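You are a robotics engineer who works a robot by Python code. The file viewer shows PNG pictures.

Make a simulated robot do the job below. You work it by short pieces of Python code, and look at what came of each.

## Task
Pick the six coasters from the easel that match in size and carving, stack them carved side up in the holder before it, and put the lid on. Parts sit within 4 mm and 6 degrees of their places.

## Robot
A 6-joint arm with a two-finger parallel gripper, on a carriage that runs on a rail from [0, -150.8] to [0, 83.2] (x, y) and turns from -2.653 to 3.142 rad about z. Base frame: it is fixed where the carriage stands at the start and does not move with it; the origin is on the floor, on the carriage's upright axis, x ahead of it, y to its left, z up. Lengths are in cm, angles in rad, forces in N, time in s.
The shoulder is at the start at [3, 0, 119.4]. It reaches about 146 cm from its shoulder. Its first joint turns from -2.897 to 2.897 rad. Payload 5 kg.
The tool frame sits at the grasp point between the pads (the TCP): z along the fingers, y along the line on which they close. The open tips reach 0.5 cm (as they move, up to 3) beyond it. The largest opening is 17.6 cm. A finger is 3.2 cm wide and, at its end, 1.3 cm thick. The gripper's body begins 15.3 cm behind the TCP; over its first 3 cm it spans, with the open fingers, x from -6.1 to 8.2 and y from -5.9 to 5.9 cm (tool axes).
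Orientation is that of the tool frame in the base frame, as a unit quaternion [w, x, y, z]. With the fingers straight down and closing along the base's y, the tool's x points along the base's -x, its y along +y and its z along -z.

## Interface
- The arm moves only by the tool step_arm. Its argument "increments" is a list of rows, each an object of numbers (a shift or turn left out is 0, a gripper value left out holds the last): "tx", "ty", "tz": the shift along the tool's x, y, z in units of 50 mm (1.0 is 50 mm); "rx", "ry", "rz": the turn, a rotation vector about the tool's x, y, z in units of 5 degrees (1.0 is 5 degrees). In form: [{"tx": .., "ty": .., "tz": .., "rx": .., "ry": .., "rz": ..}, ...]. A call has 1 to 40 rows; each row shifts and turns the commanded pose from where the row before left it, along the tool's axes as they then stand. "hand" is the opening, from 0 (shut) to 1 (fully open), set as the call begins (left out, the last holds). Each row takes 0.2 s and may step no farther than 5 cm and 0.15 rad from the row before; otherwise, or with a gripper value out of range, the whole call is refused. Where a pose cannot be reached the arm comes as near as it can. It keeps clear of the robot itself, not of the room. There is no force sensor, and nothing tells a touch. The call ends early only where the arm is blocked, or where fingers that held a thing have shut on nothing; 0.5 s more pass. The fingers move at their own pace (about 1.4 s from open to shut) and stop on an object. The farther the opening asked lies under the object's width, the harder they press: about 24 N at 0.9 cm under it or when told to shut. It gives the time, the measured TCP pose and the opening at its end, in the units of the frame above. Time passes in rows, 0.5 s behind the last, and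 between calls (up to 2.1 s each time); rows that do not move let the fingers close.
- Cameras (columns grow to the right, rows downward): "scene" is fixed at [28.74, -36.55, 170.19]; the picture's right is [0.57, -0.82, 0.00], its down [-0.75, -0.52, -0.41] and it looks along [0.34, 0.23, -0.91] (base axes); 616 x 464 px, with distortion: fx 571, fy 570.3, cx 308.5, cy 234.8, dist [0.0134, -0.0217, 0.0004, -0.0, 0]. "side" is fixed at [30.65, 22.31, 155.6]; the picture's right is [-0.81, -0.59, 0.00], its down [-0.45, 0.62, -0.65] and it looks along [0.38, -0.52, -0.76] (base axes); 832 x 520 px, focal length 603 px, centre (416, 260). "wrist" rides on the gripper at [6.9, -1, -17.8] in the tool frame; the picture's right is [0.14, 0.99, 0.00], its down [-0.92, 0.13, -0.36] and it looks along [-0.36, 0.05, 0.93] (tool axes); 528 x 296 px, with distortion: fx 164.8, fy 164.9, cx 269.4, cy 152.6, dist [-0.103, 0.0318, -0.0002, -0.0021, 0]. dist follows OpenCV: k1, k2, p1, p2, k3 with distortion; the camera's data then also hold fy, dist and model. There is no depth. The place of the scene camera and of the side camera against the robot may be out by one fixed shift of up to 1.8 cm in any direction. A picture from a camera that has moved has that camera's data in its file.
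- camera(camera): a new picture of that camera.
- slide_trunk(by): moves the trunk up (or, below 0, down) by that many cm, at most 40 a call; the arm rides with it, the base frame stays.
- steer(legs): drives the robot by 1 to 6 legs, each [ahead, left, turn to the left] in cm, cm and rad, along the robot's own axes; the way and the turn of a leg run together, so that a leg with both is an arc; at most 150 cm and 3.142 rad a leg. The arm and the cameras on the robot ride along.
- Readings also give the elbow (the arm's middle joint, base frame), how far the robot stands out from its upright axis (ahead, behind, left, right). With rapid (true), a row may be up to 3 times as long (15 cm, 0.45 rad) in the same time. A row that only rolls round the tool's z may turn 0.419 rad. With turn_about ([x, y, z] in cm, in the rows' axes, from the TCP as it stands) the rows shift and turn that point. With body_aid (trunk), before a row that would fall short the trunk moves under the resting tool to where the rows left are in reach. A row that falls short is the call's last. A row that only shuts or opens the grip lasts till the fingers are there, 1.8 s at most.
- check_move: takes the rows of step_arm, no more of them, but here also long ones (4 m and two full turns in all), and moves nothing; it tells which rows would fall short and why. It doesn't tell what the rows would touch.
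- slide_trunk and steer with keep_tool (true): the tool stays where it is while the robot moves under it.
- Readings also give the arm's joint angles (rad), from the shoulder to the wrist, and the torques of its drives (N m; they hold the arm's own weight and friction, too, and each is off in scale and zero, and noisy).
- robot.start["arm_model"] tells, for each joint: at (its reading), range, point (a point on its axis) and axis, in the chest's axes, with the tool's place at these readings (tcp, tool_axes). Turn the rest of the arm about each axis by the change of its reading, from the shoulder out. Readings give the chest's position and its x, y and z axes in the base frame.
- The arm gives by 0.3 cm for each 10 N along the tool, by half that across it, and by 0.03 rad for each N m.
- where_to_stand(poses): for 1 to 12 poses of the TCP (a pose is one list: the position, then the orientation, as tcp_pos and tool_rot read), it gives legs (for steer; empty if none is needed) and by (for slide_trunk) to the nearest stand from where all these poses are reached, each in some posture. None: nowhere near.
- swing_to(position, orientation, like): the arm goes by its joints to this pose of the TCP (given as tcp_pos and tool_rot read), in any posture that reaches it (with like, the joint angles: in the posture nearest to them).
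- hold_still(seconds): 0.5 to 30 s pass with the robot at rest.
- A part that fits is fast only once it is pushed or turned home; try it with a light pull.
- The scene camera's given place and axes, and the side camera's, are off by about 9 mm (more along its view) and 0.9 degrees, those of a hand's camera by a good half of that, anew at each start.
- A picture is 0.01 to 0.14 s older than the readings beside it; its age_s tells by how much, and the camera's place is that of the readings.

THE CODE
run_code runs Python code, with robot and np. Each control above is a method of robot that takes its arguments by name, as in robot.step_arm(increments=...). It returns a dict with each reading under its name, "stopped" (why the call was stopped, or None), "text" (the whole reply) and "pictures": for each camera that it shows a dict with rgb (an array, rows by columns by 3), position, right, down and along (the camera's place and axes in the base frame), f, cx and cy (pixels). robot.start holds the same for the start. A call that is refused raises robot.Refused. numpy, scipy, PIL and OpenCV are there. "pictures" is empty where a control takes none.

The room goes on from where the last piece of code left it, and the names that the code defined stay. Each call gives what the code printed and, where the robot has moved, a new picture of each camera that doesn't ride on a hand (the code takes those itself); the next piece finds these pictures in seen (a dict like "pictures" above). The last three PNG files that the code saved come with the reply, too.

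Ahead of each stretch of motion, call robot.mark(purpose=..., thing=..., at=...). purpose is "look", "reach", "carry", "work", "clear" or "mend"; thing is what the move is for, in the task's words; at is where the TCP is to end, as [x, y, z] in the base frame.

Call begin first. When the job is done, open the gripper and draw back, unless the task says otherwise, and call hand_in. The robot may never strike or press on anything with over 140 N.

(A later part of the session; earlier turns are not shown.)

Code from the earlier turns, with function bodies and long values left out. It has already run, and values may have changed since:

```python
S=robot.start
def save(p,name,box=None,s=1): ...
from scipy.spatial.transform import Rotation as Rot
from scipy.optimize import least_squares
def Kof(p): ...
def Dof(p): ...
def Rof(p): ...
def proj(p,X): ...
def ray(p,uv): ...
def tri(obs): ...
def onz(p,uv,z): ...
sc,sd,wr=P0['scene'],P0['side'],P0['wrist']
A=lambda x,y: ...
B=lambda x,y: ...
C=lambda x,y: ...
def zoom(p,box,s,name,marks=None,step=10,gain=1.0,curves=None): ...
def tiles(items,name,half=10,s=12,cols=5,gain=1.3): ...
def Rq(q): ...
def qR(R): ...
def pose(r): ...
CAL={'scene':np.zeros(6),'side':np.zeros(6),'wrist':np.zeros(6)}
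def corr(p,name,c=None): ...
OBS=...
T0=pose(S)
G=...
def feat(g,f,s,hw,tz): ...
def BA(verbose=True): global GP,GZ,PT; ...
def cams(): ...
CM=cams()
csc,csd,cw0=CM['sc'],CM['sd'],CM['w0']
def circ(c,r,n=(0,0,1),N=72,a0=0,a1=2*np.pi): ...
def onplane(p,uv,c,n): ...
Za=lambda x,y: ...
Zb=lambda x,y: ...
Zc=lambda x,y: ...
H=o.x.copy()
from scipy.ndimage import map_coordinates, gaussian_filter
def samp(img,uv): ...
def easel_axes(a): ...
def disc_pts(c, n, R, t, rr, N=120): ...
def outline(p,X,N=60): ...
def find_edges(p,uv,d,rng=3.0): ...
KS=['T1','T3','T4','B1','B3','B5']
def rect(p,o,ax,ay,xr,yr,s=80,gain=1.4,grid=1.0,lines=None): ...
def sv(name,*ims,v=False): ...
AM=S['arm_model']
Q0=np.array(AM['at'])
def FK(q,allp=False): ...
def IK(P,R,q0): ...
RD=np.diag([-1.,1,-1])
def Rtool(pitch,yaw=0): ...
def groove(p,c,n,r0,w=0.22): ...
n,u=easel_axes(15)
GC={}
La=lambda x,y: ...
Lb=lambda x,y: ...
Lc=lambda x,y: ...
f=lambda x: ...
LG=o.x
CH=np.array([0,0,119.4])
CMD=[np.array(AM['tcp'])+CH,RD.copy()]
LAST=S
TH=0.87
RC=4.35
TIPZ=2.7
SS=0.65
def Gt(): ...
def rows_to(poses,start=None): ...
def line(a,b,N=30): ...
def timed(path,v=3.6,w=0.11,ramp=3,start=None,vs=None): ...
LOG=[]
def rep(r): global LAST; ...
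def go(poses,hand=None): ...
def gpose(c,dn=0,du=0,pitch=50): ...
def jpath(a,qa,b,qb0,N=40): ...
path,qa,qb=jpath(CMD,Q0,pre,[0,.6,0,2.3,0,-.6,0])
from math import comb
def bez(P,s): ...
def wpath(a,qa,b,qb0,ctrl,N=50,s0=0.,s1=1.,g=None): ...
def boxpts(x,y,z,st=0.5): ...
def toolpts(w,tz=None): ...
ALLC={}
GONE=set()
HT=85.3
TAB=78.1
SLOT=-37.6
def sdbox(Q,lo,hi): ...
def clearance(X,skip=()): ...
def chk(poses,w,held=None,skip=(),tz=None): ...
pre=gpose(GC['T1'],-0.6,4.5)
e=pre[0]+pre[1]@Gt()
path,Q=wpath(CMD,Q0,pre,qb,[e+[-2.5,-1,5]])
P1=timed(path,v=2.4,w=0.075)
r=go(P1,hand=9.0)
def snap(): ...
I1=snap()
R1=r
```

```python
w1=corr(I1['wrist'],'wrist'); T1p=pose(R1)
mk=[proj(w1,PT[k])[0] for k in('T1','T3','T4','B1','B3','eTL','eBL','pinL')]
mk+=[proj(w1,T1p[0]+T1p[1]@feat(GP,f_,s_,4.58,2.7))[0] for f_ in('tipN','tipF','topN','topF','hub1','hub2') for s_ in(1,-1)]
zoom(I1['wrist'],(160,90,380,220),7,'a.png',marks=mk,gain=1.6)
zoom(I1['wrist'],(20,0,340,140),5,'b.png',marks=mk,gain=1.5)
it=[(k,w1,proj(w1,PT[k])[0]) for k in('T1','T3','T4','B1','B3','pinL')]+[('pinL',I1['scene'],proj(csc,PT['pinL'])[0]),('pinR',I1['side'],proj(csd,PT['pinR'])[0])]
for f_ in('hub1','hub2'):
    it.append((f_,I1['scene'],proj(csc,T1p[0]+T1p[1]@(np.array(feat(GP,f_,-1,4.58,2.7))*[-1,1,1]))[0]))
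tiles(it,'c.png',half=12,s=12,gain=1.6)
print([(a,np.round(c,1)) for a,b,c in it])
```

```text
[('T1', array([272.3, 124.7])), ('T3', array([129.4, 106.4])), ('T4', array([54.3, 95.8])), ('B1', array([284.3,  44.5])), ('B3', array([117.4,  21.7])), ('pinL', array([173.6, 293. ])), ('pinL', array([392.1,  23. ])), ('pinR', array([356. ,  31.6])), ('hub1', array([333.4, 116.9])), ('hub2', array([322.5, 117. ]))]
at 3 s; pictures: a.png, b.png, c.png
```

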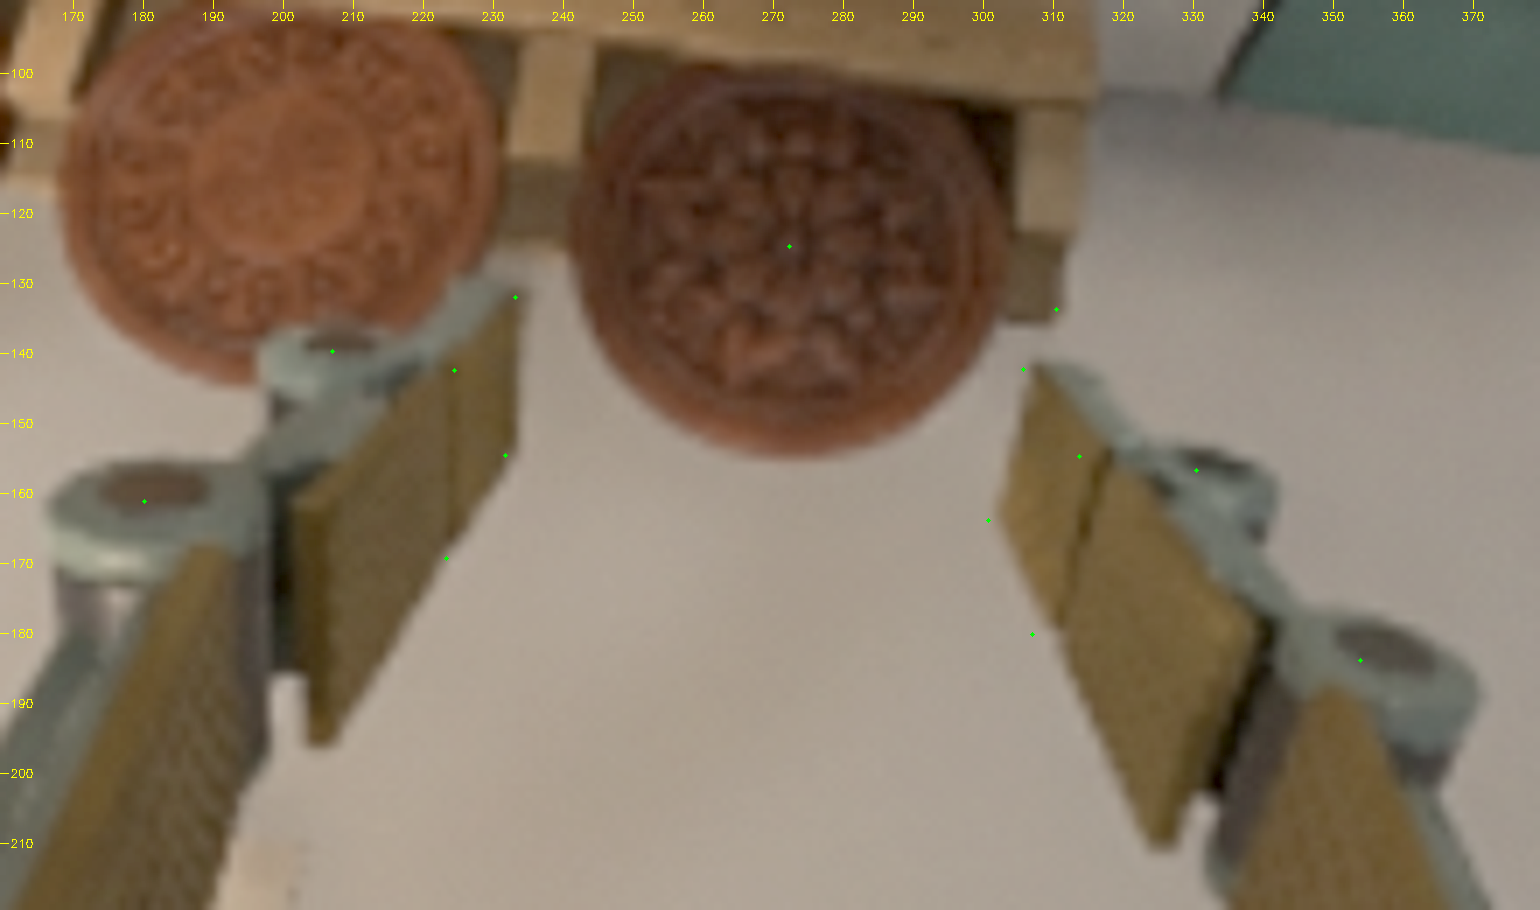

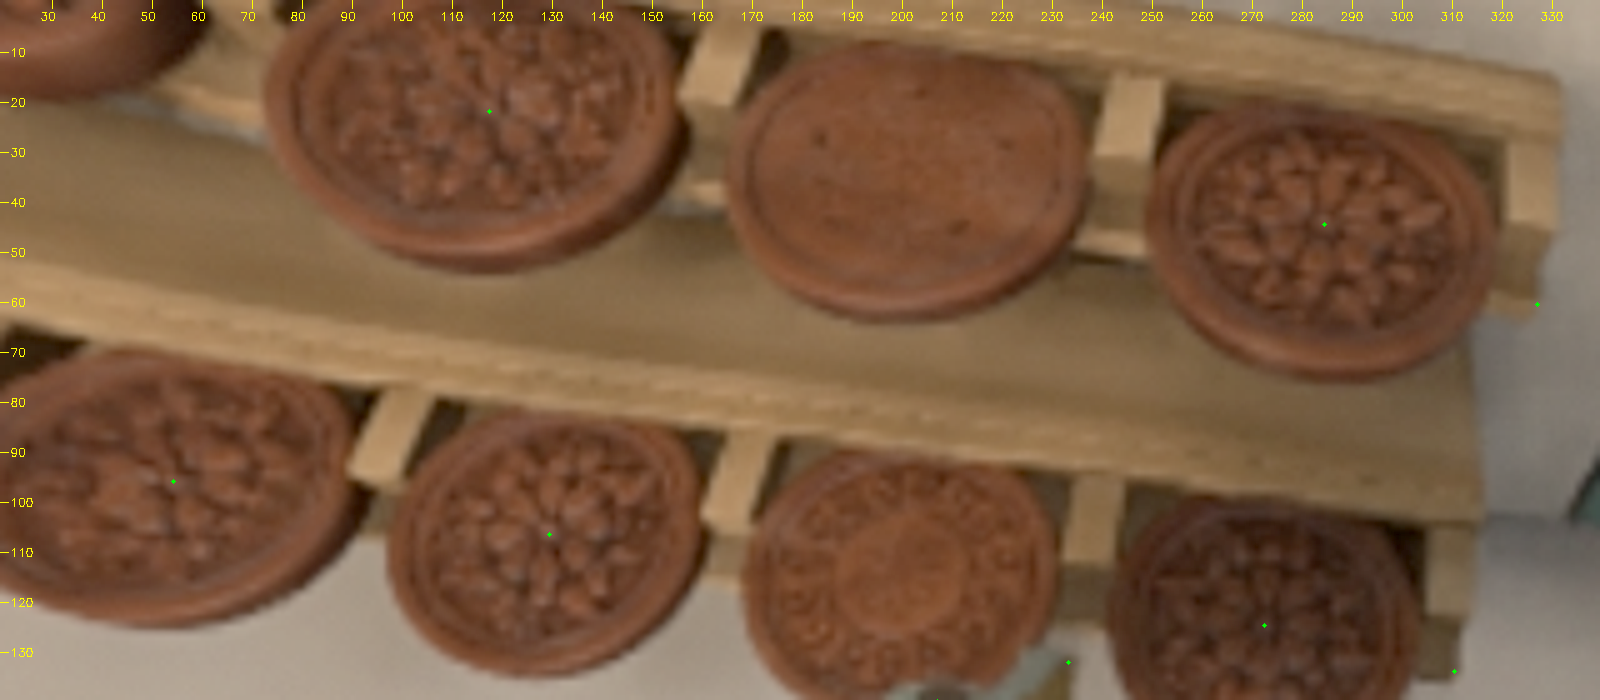

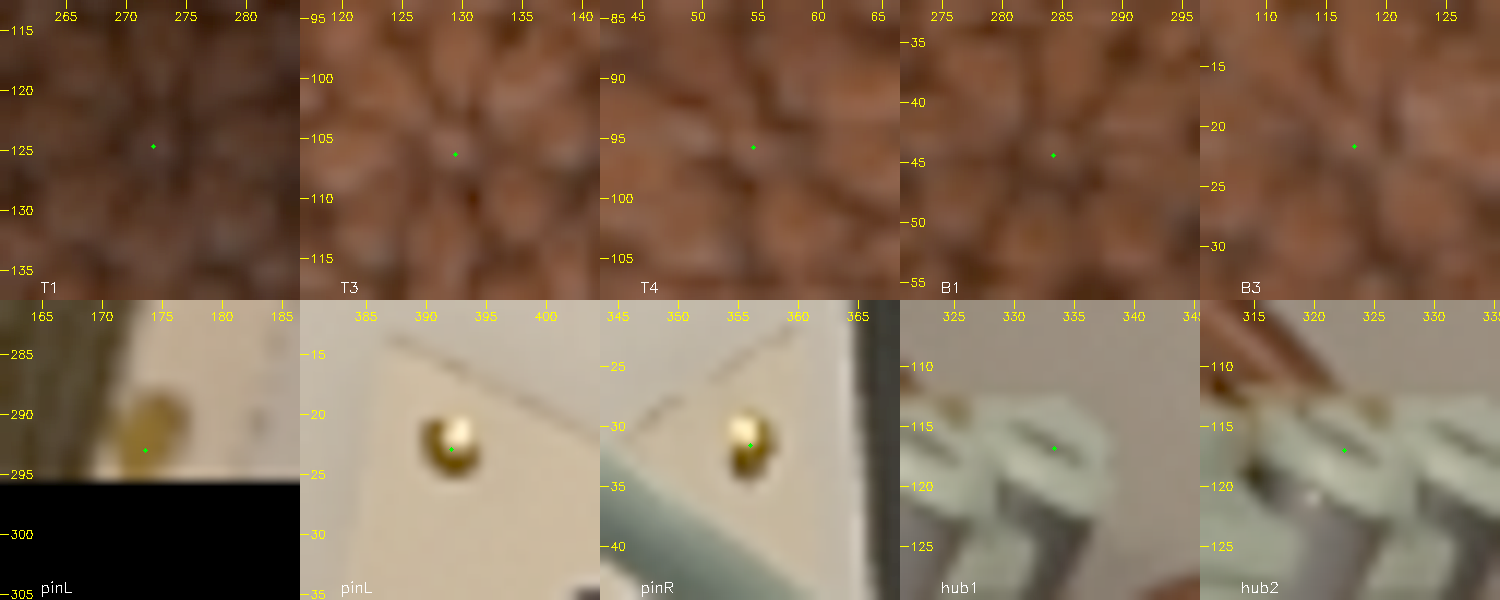

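```python
WM=np.array([[0.1379,0.9905,0],[-0.9227,0.1284,-0.3636],[-0.36,0.0504,0.9315]]); 
Ms=[Rof(wr)@T0[1],Rof(I1['wrist'])@T1p[1]]; print([np.degrees(Rot.from_matrix(M@WM.T).as_rotvec()).round(2) for M in Ms])
print(T0[1].T@(wr['position']-T0[0]),T1p[1].T@(I1['wrist']['position']-T1p[0]))
WM=Rot.from_matrix(WM).as_matrix(); WP=np.array([6.9,-1,-17.8])
def wcam(T,p=None,c=None):
    q=dict(p if p is not None else wr); q['position']=T[0]+T[1]@WP; q['right'],q['down'],q['along']=WM@T[1].T
    return corr(q,'wrist',c)
def best(r,pw):
    t,R=pose(r); R2=Rof(pw).T@WM; Rm=Rot.from_matrix([R,R2]).mean().as_matrix()
    return (0.55*t+0.45*(pw['position']-Rm@WP),Rm)
ST={'w0':(best(S,wr),'open'),'w1':(best(R1,I1['wrist']),'g9')}
print(ST['w0'][0][0],ST['w1'][0][0]-CMD[0],np.degrees(Rot.from_matrix(ST['w1'][0][1]@CMD[1].T).as_rotvec()))
GW={'open':17.6,'g9':8.98}
GO=[(v,'w0',s,f,uv) for v,s,f,uv in G if not f.startswith('top')]
GO+=[('w0','w0',-1,'midN',(125.2,170.2)),('w0','w0',-1,'midF',(134.9,207.4)),('w0','w0',1,'midN',(407.4,204.5)),('w0','w0',1,'midF',(386.6,236.4)),('sd','w0',-1,'midN',(403,46.5)),('sd','w0',-1,'midF',(383,39.5))]
GO+=[('w1','w1',-1,f,uv) for f,uv in(('tipN',(234.2,130.9)),('tipF',(233.2,153.5)),('hub1',(207.8,138.4)),('hub2',(181.5,159.6)),('midN',(206.4,161.4)),('midF',(207.4,195.9)))]
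GO+=[('w1','w1',1,f,uv) for f,uv in(('tipN',(307.1,141.4)),('tipF',(301.8,162.8)),('hub1',(332.1,155.2)),('hub2',(357.4,182.4)),('midN',(335.5,179.2)),('midF',(323.8,210.6)))]
GO+=[('sc','w1',-1,'hub1F',(332.7,116.4)),('sc','w1',-1,'hub2F',(322.4,116.0))]
for k,uv in(('T1',(272.3,124.7)),('T3',(129.2,106.1)),('T4',(54,96)),('B1',(284.3,44.7)),('B3',(117.2,21.8)),('pinL',(174,291.7))): OBS[k]['w1']=uv
OBS['pinL']['sc']=(392,22.7);OBS['pinR']['sd']=(356,31.7)
def feat2(g,f,s,hw,tz):
    w,hx,hy,hz,h2x,h2y,h2z,mw,my,mz=g
    if f[:3]=='tip': p=[w,hw,tz]
    elif f[:3]=='mid': p=[mw,hw+my,tz-mz]
    elif f[:4]=='hub1': p=[hx,hw+hy,tz-hz]
    else: p=[h2x,hw+h2y,tz-h2z]
    return np.array(p)*[-1 if f[-1]=='F' else 1,s,1]
EXTRA=[]
def BA2(verbose=True):
    global PT,GP,GZ,SP,CM,csc,csd
    names=list(OBS); ss=list(ST); gs=list(GW)
    def un(x):
        i=28;gz=dict(zip(gs,x[i:i+2*len(gs)].reshape(-1,2)));i+=2*len(gs)
        dp=dict(zip(ss,x[i:i+6*len(ss)].reshape(-1,6)));i+=6*len(ss)
        return {'scene':x[:6],'side':x[6:12],'wrist':x[12:18]},x[18:28],gz,dp,dict(zip(names,x[i:].reshape(-1,3)))
    def build(c,dp):
        T={s:(ST[s][0][0]+dp[s][:3],Rot.from_rotvec(dp[s][3:]).as_matrix()@ST[s][0][1]) for s in ss}
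        cm={s:wcam(T[s],WI[s],c['wrist']) for s in ss}; cm['sc']=corr(sc,'scene',c['scene']);cm['sd']=corr(sd,'side',c['side']); return T,cm
    T,cm=build(CAL,{s:np.zeros(6) for s in ss})
    X0=[tri([(cm[v],uv) for v,uv in OBS[k].items()])[0] for k in names]
    x0=np.r_[CAL['scene'],CAL['side'],CAL['wrist'],[1.55,1.7,1.65,4.5,1.7,1.75,9.5,1.5,.1,9.3],np.ravel([[GW[g]/2,0.5 if g=='open' else 2.7] for g in gs]),np.zeros(6*len(ss)),np.ravel(X0)]
    def res(x,lab=False):
        c,g,gz,dp,X=un(x); T,cm=build(c,dp); r=[];L=[]
        for k in names:
            for v,uv in OBS[k].items(): r.append((proj(cm[v],X[k])[0]-uv)/0.4);L.append((k,v))
        for v,s_,sg,f,uv in GO:
            t,R=T[s_]; r.append((proj(cm[v],t+R@feat2(g,f,sg,*gz[ST[s_][1]]))[0]-uv)/(0.9 if f[:3]=='mid' else 0.5));L.append((v,s_,sg,f))
        if lab: return L,r
        r=list(np.ravel(r))
        for k in('scene','side'): r+=list(c[k][:3]/1.2)+list(c[k][3:]/0.012)
        r+=list(c['wrist'][:3]/0.4)+list(c['wrist'][3:]/0.007)
        r.append((gz['open'][1]-0.5)/0.07)
        for gn in gs: r.append((gz[gn][0]-GW[gn]/2-0.03)/0.06)
        for s in ss: r+=list(dp[s][:3]/0.07)+list(dp[s][3:]/0.002)
        zs=np.array([X[k][2] for k in('pFL','pFR','pNR','pNL')]); r+=list((zs-zs.mean())/0.02)
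        for grp in(('T1','T3','T4'),('B1','B3','B5')):
            zs=np.array([X[k][2] for k in grp]); r+=list((zs-zs.mean())/0.03)
        r.append((X['pinL'][2]-X['pinR'][2])/0.03)
        return np.array(r)
    o=least_squares(res,x0,loss='soft_l1',f_scale=2,x_scale='jac',max_nfev=25)
    c,GP,GZ,dp,PT=un(o.x); CAL.update(c); SP,CM=build(c,dp); csc,csd=CM['sc'],CM['sd']
    PS=un(np.sqrt(np.diag(np.linalg.inv(o.jac.T@o.jac))))[4]
    if verbose:
        for k in c: print(k,c[k][:3].round(2),np.degrees(c[k][3:]).round(2))
        print('grip',GP.round(2),{k:v.round(2) for k,v in GZ.items()})
        for s in ss: print(s,dp[s][:3].round(2),np.degrees(dp[s][3:]).round(2))
        for k in names: print(k,PT[k].round(2),PS[k].round(2))
        L,r=res(o.x,True); print('rms',np.sqrt(np.mean(np.square(r))))
        for l,e in zip(L,r):
            if np.abs(e).max()>2: print(l,e.round(1))
WI={'w0':wr,'w1':I1['wrist']}
BA2()
def fitc(c0,views,r0=3.695):
  x=np.array(c0)
  for itn in range(3):
    Eg=[groove(p,x,n,r0) for p in views]
    def f(x):
        r=[]
        for p,e in zip(views,Eg):
            if len(e):
                X=onplane(p,e,x,n)-x; d=np.linalg.norm(X,axis=1); r+=list(np.sign(d-r0)*np.linalg.norm(proj(p,x+X*(r0/d)[:,None])-e,axis=1))
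        return r
    o=least_squares(f,x,loss='soft_l1',f_scale=.25);x=o.x
  return x,[len(e) for e in Eg],np.std(o.fun).round(2)
for k in KS:
    x,c_,s_=fitc(PT[k]-0.2*n,[csc,csd]+([CM['w1']] if k!='B5' else []));print(k,x.round(2),c_,s_);GC[k]=x
print('wrist only',fitc(GC['T1'],[CM['w1']]))
print('true-cmd',(SP['w1'][0]-CMD[0]).round(2),np.degrees(Rot.from_matrix(SP['w1'][1]@CMD[1].T).as_rotvec()).round(2))
```

```text
[array([-0.11, -0.02, -0.01]), array([-0.05,  0.  ,  0.14])]
[  6.7346865   -1.04       -17.66350469] [  6.89777301  -0.82788723 -17.73188739]
[ 72.7064256  -20.8774051  107.24561025] [ 0.07879937 -0.15242687 -0.044424  ] [ 0.19192563  0.0352442  -0.00051605]
scene [-0.12 -0.41  0.77] [-0.16 -0.11 -0.14]
side [-0.53  0.42  1.75] [ 0.11 -0.    0.09]
wrist [ 0.14 -0.55  0.74] [0.51 0.4  0.26]
grip [1.56 1.73 1.68 4.5  1.71 1.81 9.5  1.5  0.22 9.07] {'open': array([8.85, 0.46]), 'g9': array([4.58, 2.8 ])}
w0 [ 0.02 -0.04 -0.02] [ 0.02  0.   -0.04]
w1 [-0.02  0.04  0.03] [-0.   -0.01  0.03]
pFL [ 63.56 -16.37  78.45] [0.13 0.09 0.17]
pFR [ 63.52 -31.23  78.45] [0.14 0.12 0.17]
pNR [ 49.33 -31.19  78.45] [0.15 0.12 0.17]
pNL [ 49.32 -16.39  78.45] [0.15 0.09 0.17]
tabNL [47.77  8.7  78.29] [0.17 0.19 0.29]
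pinR [ 82.79 -34.81 111.87] [0.1  0.11 0.1 ]
pinL [ 82.78 -12.87 111.86] [0.09 0.06 0.1 ]
sTL [ 82.84 -11.88 112.89] [0.1  0.07 0.11]
mat [ 71.08 -79.21  79.12] [0.25 0.68 0.48]
T1 [75.5  -3.54 90.51] [0.11 0.08 0.11]
T3 [ 75.47 -23.83  90.51] [0.1  0.09 0.11]
T4 [ 75.41 -33.95  90.52] [0.1  0.12 0.11]
B1 [67.96 -3.49 83.93] [0.11 0.08 0.15]
B3 [ 67.99 -23.75  83.94] [0.11 0.1  0.14]
B5 [ 67.93 -44.11  83.94] [0.13 0.17 0.15]
eTL [76.44  2.19 90.41] [0.14 0.1  0.18]
eBL [68.98  2.27 83.93] [0.14 0.1  0.2 ]
rms 0.5878840363265722
T1 [75.27 -3.52 90.52] [15, 27, 4] 0.18
T3 [ 75.31 -23.82  90.46] [23, 28, 15] 0.22
T4 [ 75.32 -33.99  90.46] [26, 19, 12] 0.26
B1 [67.78 -3.5  83.99] [7, 23, 11] 0.21
B3 [ 67.87 -23.83  83.9 ] [15, 19, 11] 0.23
B5 [ 67.81 -44.13  83.92] [15, 16] 0.19
wrist only (array([75.23918785, -3.49795005, 90.49482183]), [6], np.float64(0.18))
true-cmd [ 0.06 -0.12 -0.02] [0.19 0.02 0.03]
at 3 s; pictures: none, as the robot has not moved
```

```python
ims=[]
for k,dy in(('T1',-5.09),('B1',-5.09)):
  for c in(csc,csd,CM['w1']):
    ims.append(rect(c,GC[k]+[0,dy,0],(0,-1,0),u,(-1.3,1.3),(-5.5,3),s=100,grid=.5))
    d=c['position']-GC[k]-[0,dy,0];print(k,'cam n,u,y',(d@n).round(2),(d@u).round(2),d[1].round(2))
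    us=np.arange(-5,3,.02)
    sh=lambda nn: -d[1]/(d@n)*nn
    X=GC[k]+[0,dy,0]+us[:,None]*u+np.where(us<-.5,sh(-.2),sh(.8))[:,None]*np.array([0,1,0])
    g=sum(samp(c['rgb'],proj(c,X+[0,e,0])) for e in(-.2,0,.2))/3
    gr=np.gradient(gaussian_filter(g[:,0],3)); pk=[(us[i].round(2),gr[i].round(1)) for i in range(1,len(us)-1) if abs(gr[i])>.5 and abs(gr[i])>abs(gr[i-1]) and abs(gr[i])>=abs(gr[i+1])]
    print([(float(a),float(b)) for a,b in pk])
sv('a.png',*ims)
```

```text
T1 cam n,u,y -64.94 64.53 -27.45
[(-4.02, -1.5), (-3.62, 1.4), (-0.86, -1.7), (0.14, -1.1), (0.56, 0.6), (1.38, 1.6), (2.06, -1.2)]
T1 cam n,u,y -58.65 49.99 30.58
[(-4.4, 0.7), (-4.08, -2.5), (-3.72, 1.4), (-0.96, -2.6), (-0.1, -1.5), (0.52, 1.0), (1.18, 1.7), (1.48, -0.6), (1.72, -1.0)]
T1 cam n,u,y -20.96 9.06 4.12
[(-4.36, 0.6), (-3.96, -2.0), (-1.02, -2.7), (0.78, 1.8), (1.72, -1.6)]
B1 cam n,u,y -59.4 72.78 -27.48
[(-4.16, -1.1), (-3.62, 1.4), (-0.84, -2.3), (0.26, -0.8), (1.68, 2.2), (2.44, -1.6)]
B1 cam n,u,y -53.1 58.24 30.55
[(-4.48, 1.2), (-4.2, -2.0), (-3.76, 1.3), (-1.0, -2.7), (-0.06, -0.6), (1.38, 2.9), (2.18, -5.8), (2.88, 1.9)]
B1 cam n,u,y -15.41 17.31 4.1
[(-4.28, -1.2), (-3.7, 2.0), (-1.02, -2.8), (0.18, -0.9), (1.36, 3.2), (2.06, -5.2), (2.42, 1.9)]
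at 3 s; pictures: a.png
```

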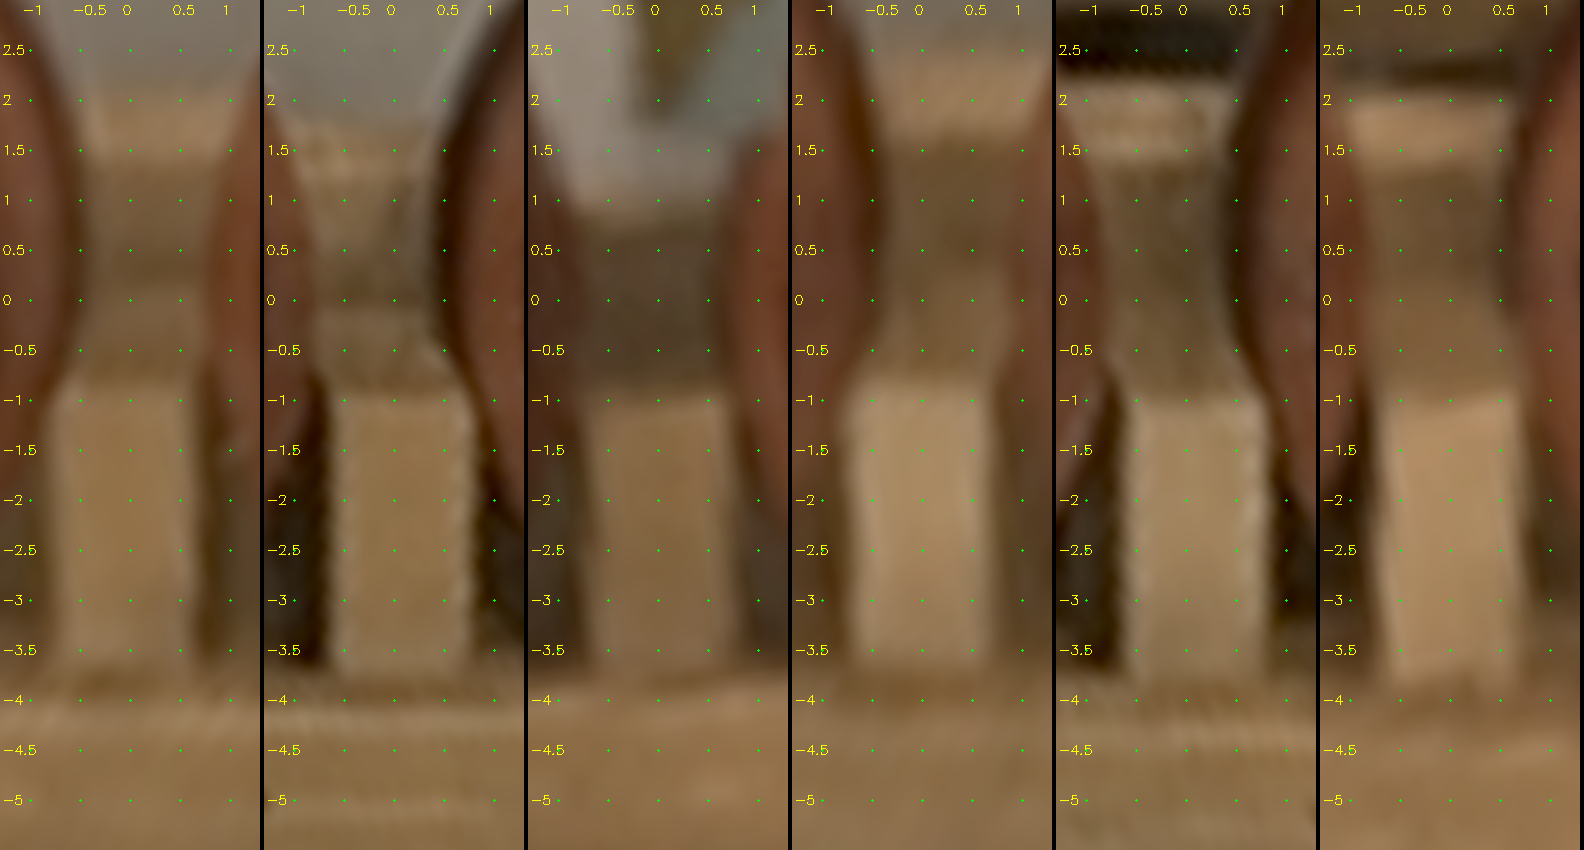

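```python
TIPZ=2.8; PITCH=53
for r_,k in(('T','T3'),('B','B3')):
    for i in range(5): ALLC[r_+str(i+1)]=GC[k]+[0,(2-i)*10.16,0]
OFF=np.array([0.06,-0.10,-0.02])
def gp(c,dn=0,du=0):
    P,R=gpose(c,dn,du,PITCH); return (P-OFF,R)
a=gp(GC['T1'],-0.15,1.8); b=gp(GC['T1'])
P2=timed(line(CMD,a,10)+line(a,b,10),vs=[1.0]*10+[0.55]*10,ramp=2); print(len(P2))
r=go(P2); I2=snap(); R2=r
def fing(T,hw,tz=None): 
    return [T[0]+T[1]@feat2(GP,f_,s_,hw,tz or TIPZ) for f_ in('tipN','tipF','hub1','hub2','hub1F','hub2F') for s_ in(1,-1)]
T2=best(r,I2['wrist']); w2=wcam(T2,I2['wrist'])
zoom(w2,(180,95,360,205),8,'a.png',marks=proj(w2,fing(T2,4.58)),curves=[proj(w2,circ(GC['T1']+n*.4,RC,n))],gain=1.8)
sv('b.png',zoom(I2['side'],(200,270,300,370),7,None,gain=1.5,marks=proj(csd,fing(T2,4.58))),zoom(I2['scene'],(270,85,370,185),7,None,gain=1.3,marks=proj(csc,fing(T2,4.58))))
```

```text
8
t 5.2 stop None tcp [73.13 -3.41 92.13] err [-0.05  0.01  0.03] rot [0.22 0.02 0.07] w 8.98 q [  4.  41.   0. 139.  -4. -37.   0.] tq [-0.63, -55.16, -2.51, -0.16, 0.45, -2.03, -0.34] trunk [-16.1, 18.9]
at 5 s; pictures: scene, side, a.png, b.png
```

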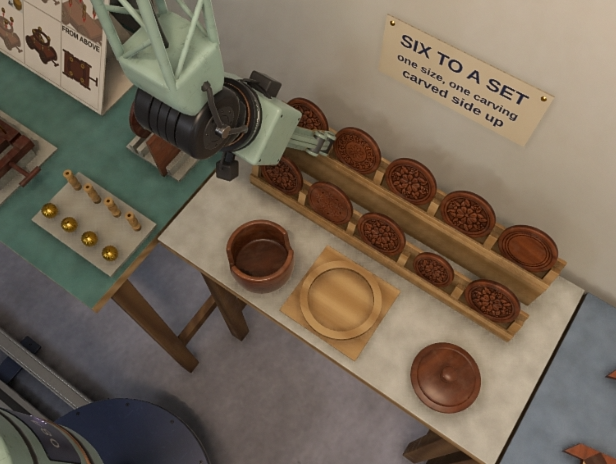

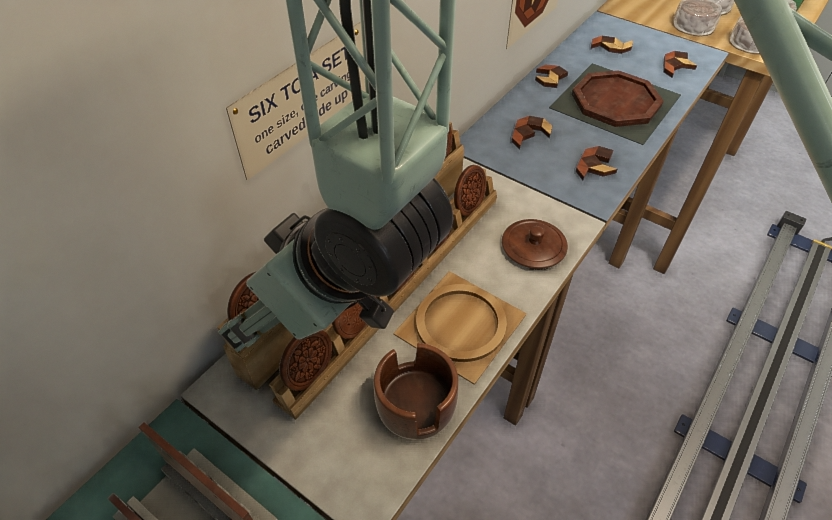

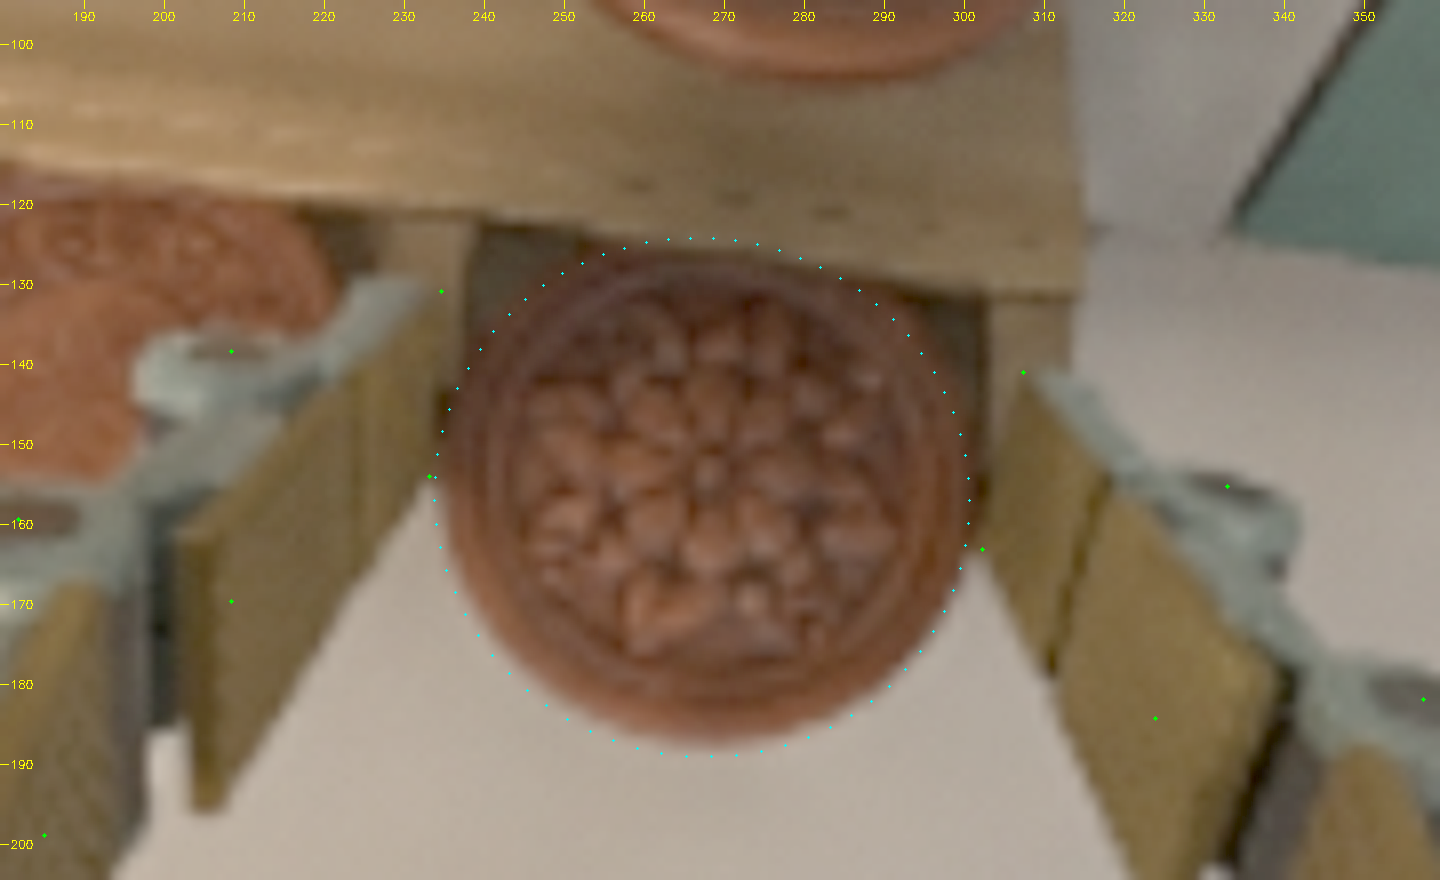

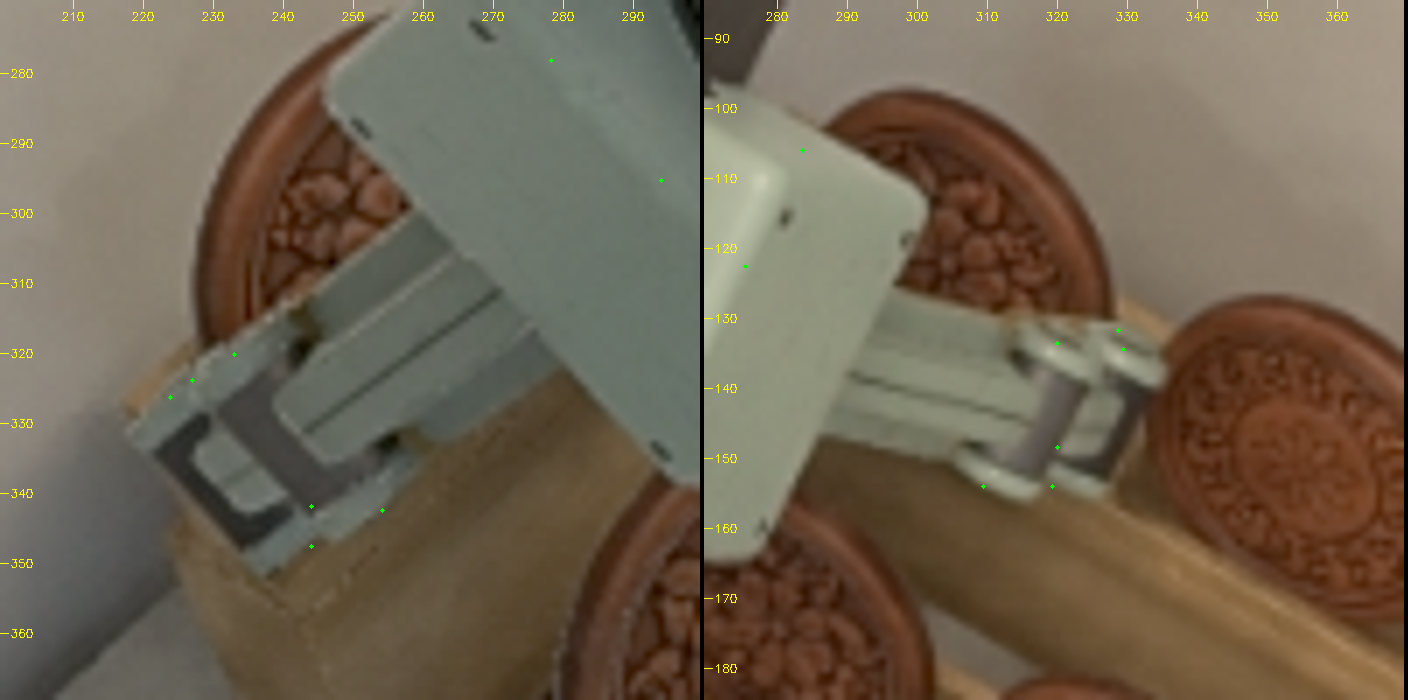

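```python
def wavg(k=4):
    ps=[robot.camera(camera='wrist')['pictures']['wrist'] for _ in range(k)]
    p=dict(ps[-1]);p['rgb']=np.mean([q['rgb'] for q in ps],0).round().astype(np.uint8);return p
pw=wavg(); print(pw['position'],I2['wrist']['position'])
print('best-cmd',(T2[0]-CMD[0]).round(2),np.degrees(Rot.from_matrix(T2[1]@CMD[1].T).as_rotvec()).round(2))
w2=wcam(T2,pw)
x,c_,s_=fitc(GC['T1']-.2*u,[w2]);print((x-GC['T1'])@n,(x-GC['T1'])@u,(x-GC['T1'])[1],c_,s_)
mk=[proj(w2,PT[k])[0] for k in('T1','T3','T4','B1','B3','eTL','eBL','pinL','pFL','pFR')]
print(np.round(mk,1))
zoom(w2,(0,0,400,220),4,'a.png',marks=mk,gain=1.6,step=20)
tiles([(k,w2,proj(w2,PT[k])[0]) for k in('T1','T3','T4','B1','B3')],'b.png',half=14,s=10,gain=1.7)
a_=np.linspace(0,2*np.pi,60)
sv('c.png',rect(w2,GC['T1'],(0,-1,0),u,(-7,7),(-5.5,5.5),s=90,gain=1.9,lines=[np.c_[np.cos(a_),np.sin(a_)]*3.695]))
```

```text
[ 56.98  -4.49 102.  ] [ 56.98  -4.49 102.  ]
best-cmd [-0.03 -0.   -0.06] [0.21 0.08 0.06]
-1.4312630872306344 0.31877020658538313 0.3081877530568238 [3] 0.0
[[267.8 154.9]
 [114.5 134.6]
 [ 28.6 123.3]
 [280.1  71.6]
 [102.6  48.9]
 [308.8 163.2]
 [325.9  87.2]
 [150.8 356.8]
 [172.4  -8.9]
 [-23.5 -74.3]]
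at 5 s; pictures: a.png, b.png, c.png
```

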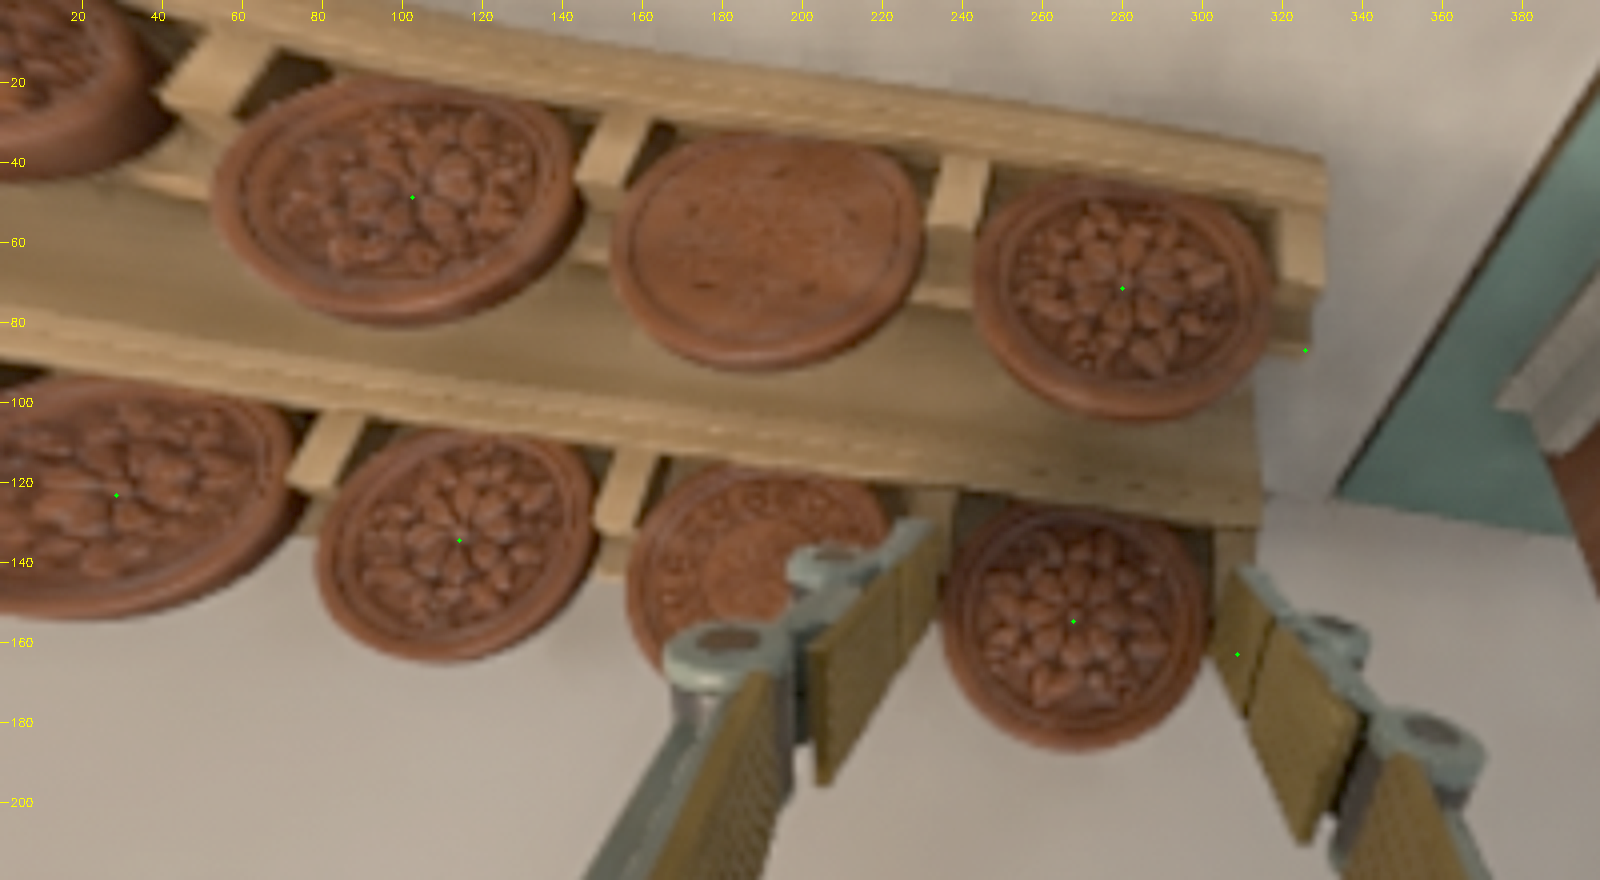

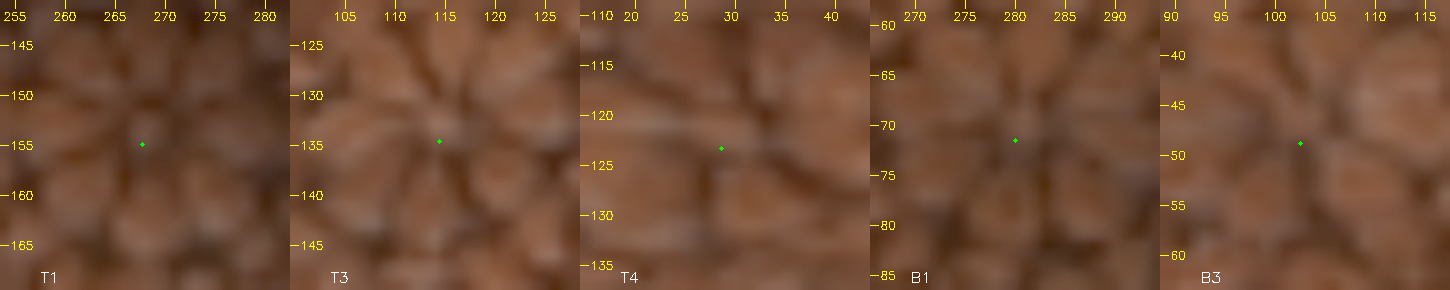

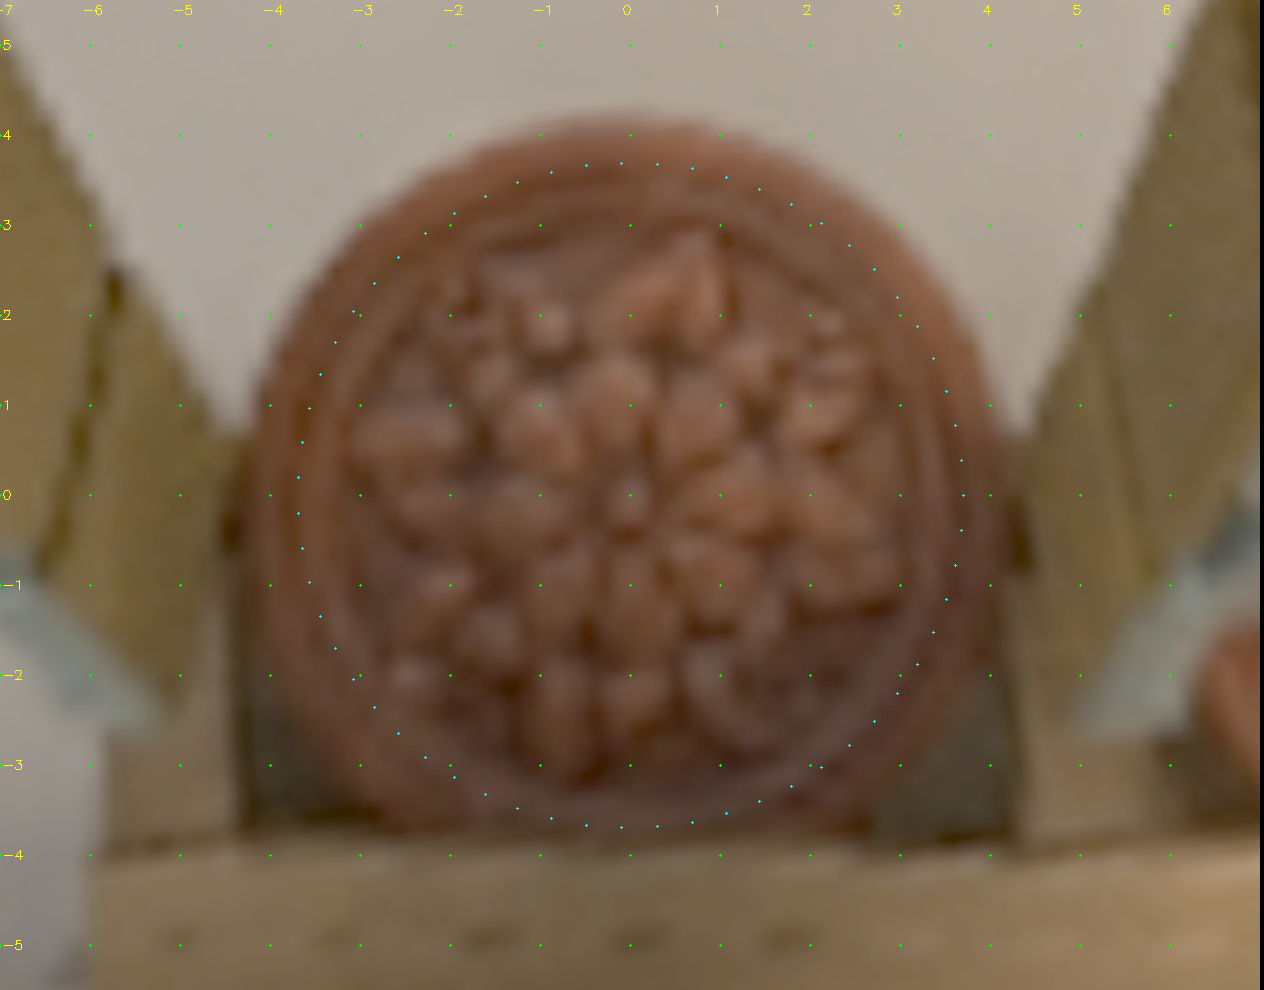

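```python
here=(CMD[0].copy(),CMD[1].copy())
up=(here[0]+u*5.0-n*0.1,here[1])
r=go([here],hand=8.0)
if r['width']>8.2:
    robot.mark(purpose='carry',thing='first matching coaster to the holder',at=[54.9,-8.4,87.3])
    r=go(timed(line(CMD,up,10),v=1.6,ramp=2))
I3=snap();R3=r;T3=best(r,I3['wrist']);w3=wcam(T3,wavg())
zoom(w3,(180,75,360,205),8,'a.png',marks=proj(w3,fing(T3,r['width']/2)[:4]),gain=1.7)
sv('b.png',zoom(I3['side'],(190,230,310,350),6,None,gain=1.5),zoom(I3['scene'],(260,55,380,175),6,None,gain=1.3))
```

```text
t 6.0 stop None tcp [73.11 -3.42 92.15] err [-0.07  0.    0.05] rot [0.11 0.02 0.04] w 8.7 q [  4.  41.   0. 139.  -4. -37.   0.] tq [-0.75, -56.03, -0.75, -0.35, 0.15, -2.03, -0.71] trunk [-16.1, 18.9]
t 7.3 stop None tcp [74.27 -3.37 96.87] err [-0.11  0.05 -0.08] rot [0.22 0.06 0.07] w 8.7 q [  4.  36.   0. 138.  -5. -30.   1.] tq [-0.51, -52.83, -0.01, -4.44, 0.24, -2.14, -0.4] trunk [-16.1, 18.9]
at 7 s; pictures: scene, side, a.png, b.png
```

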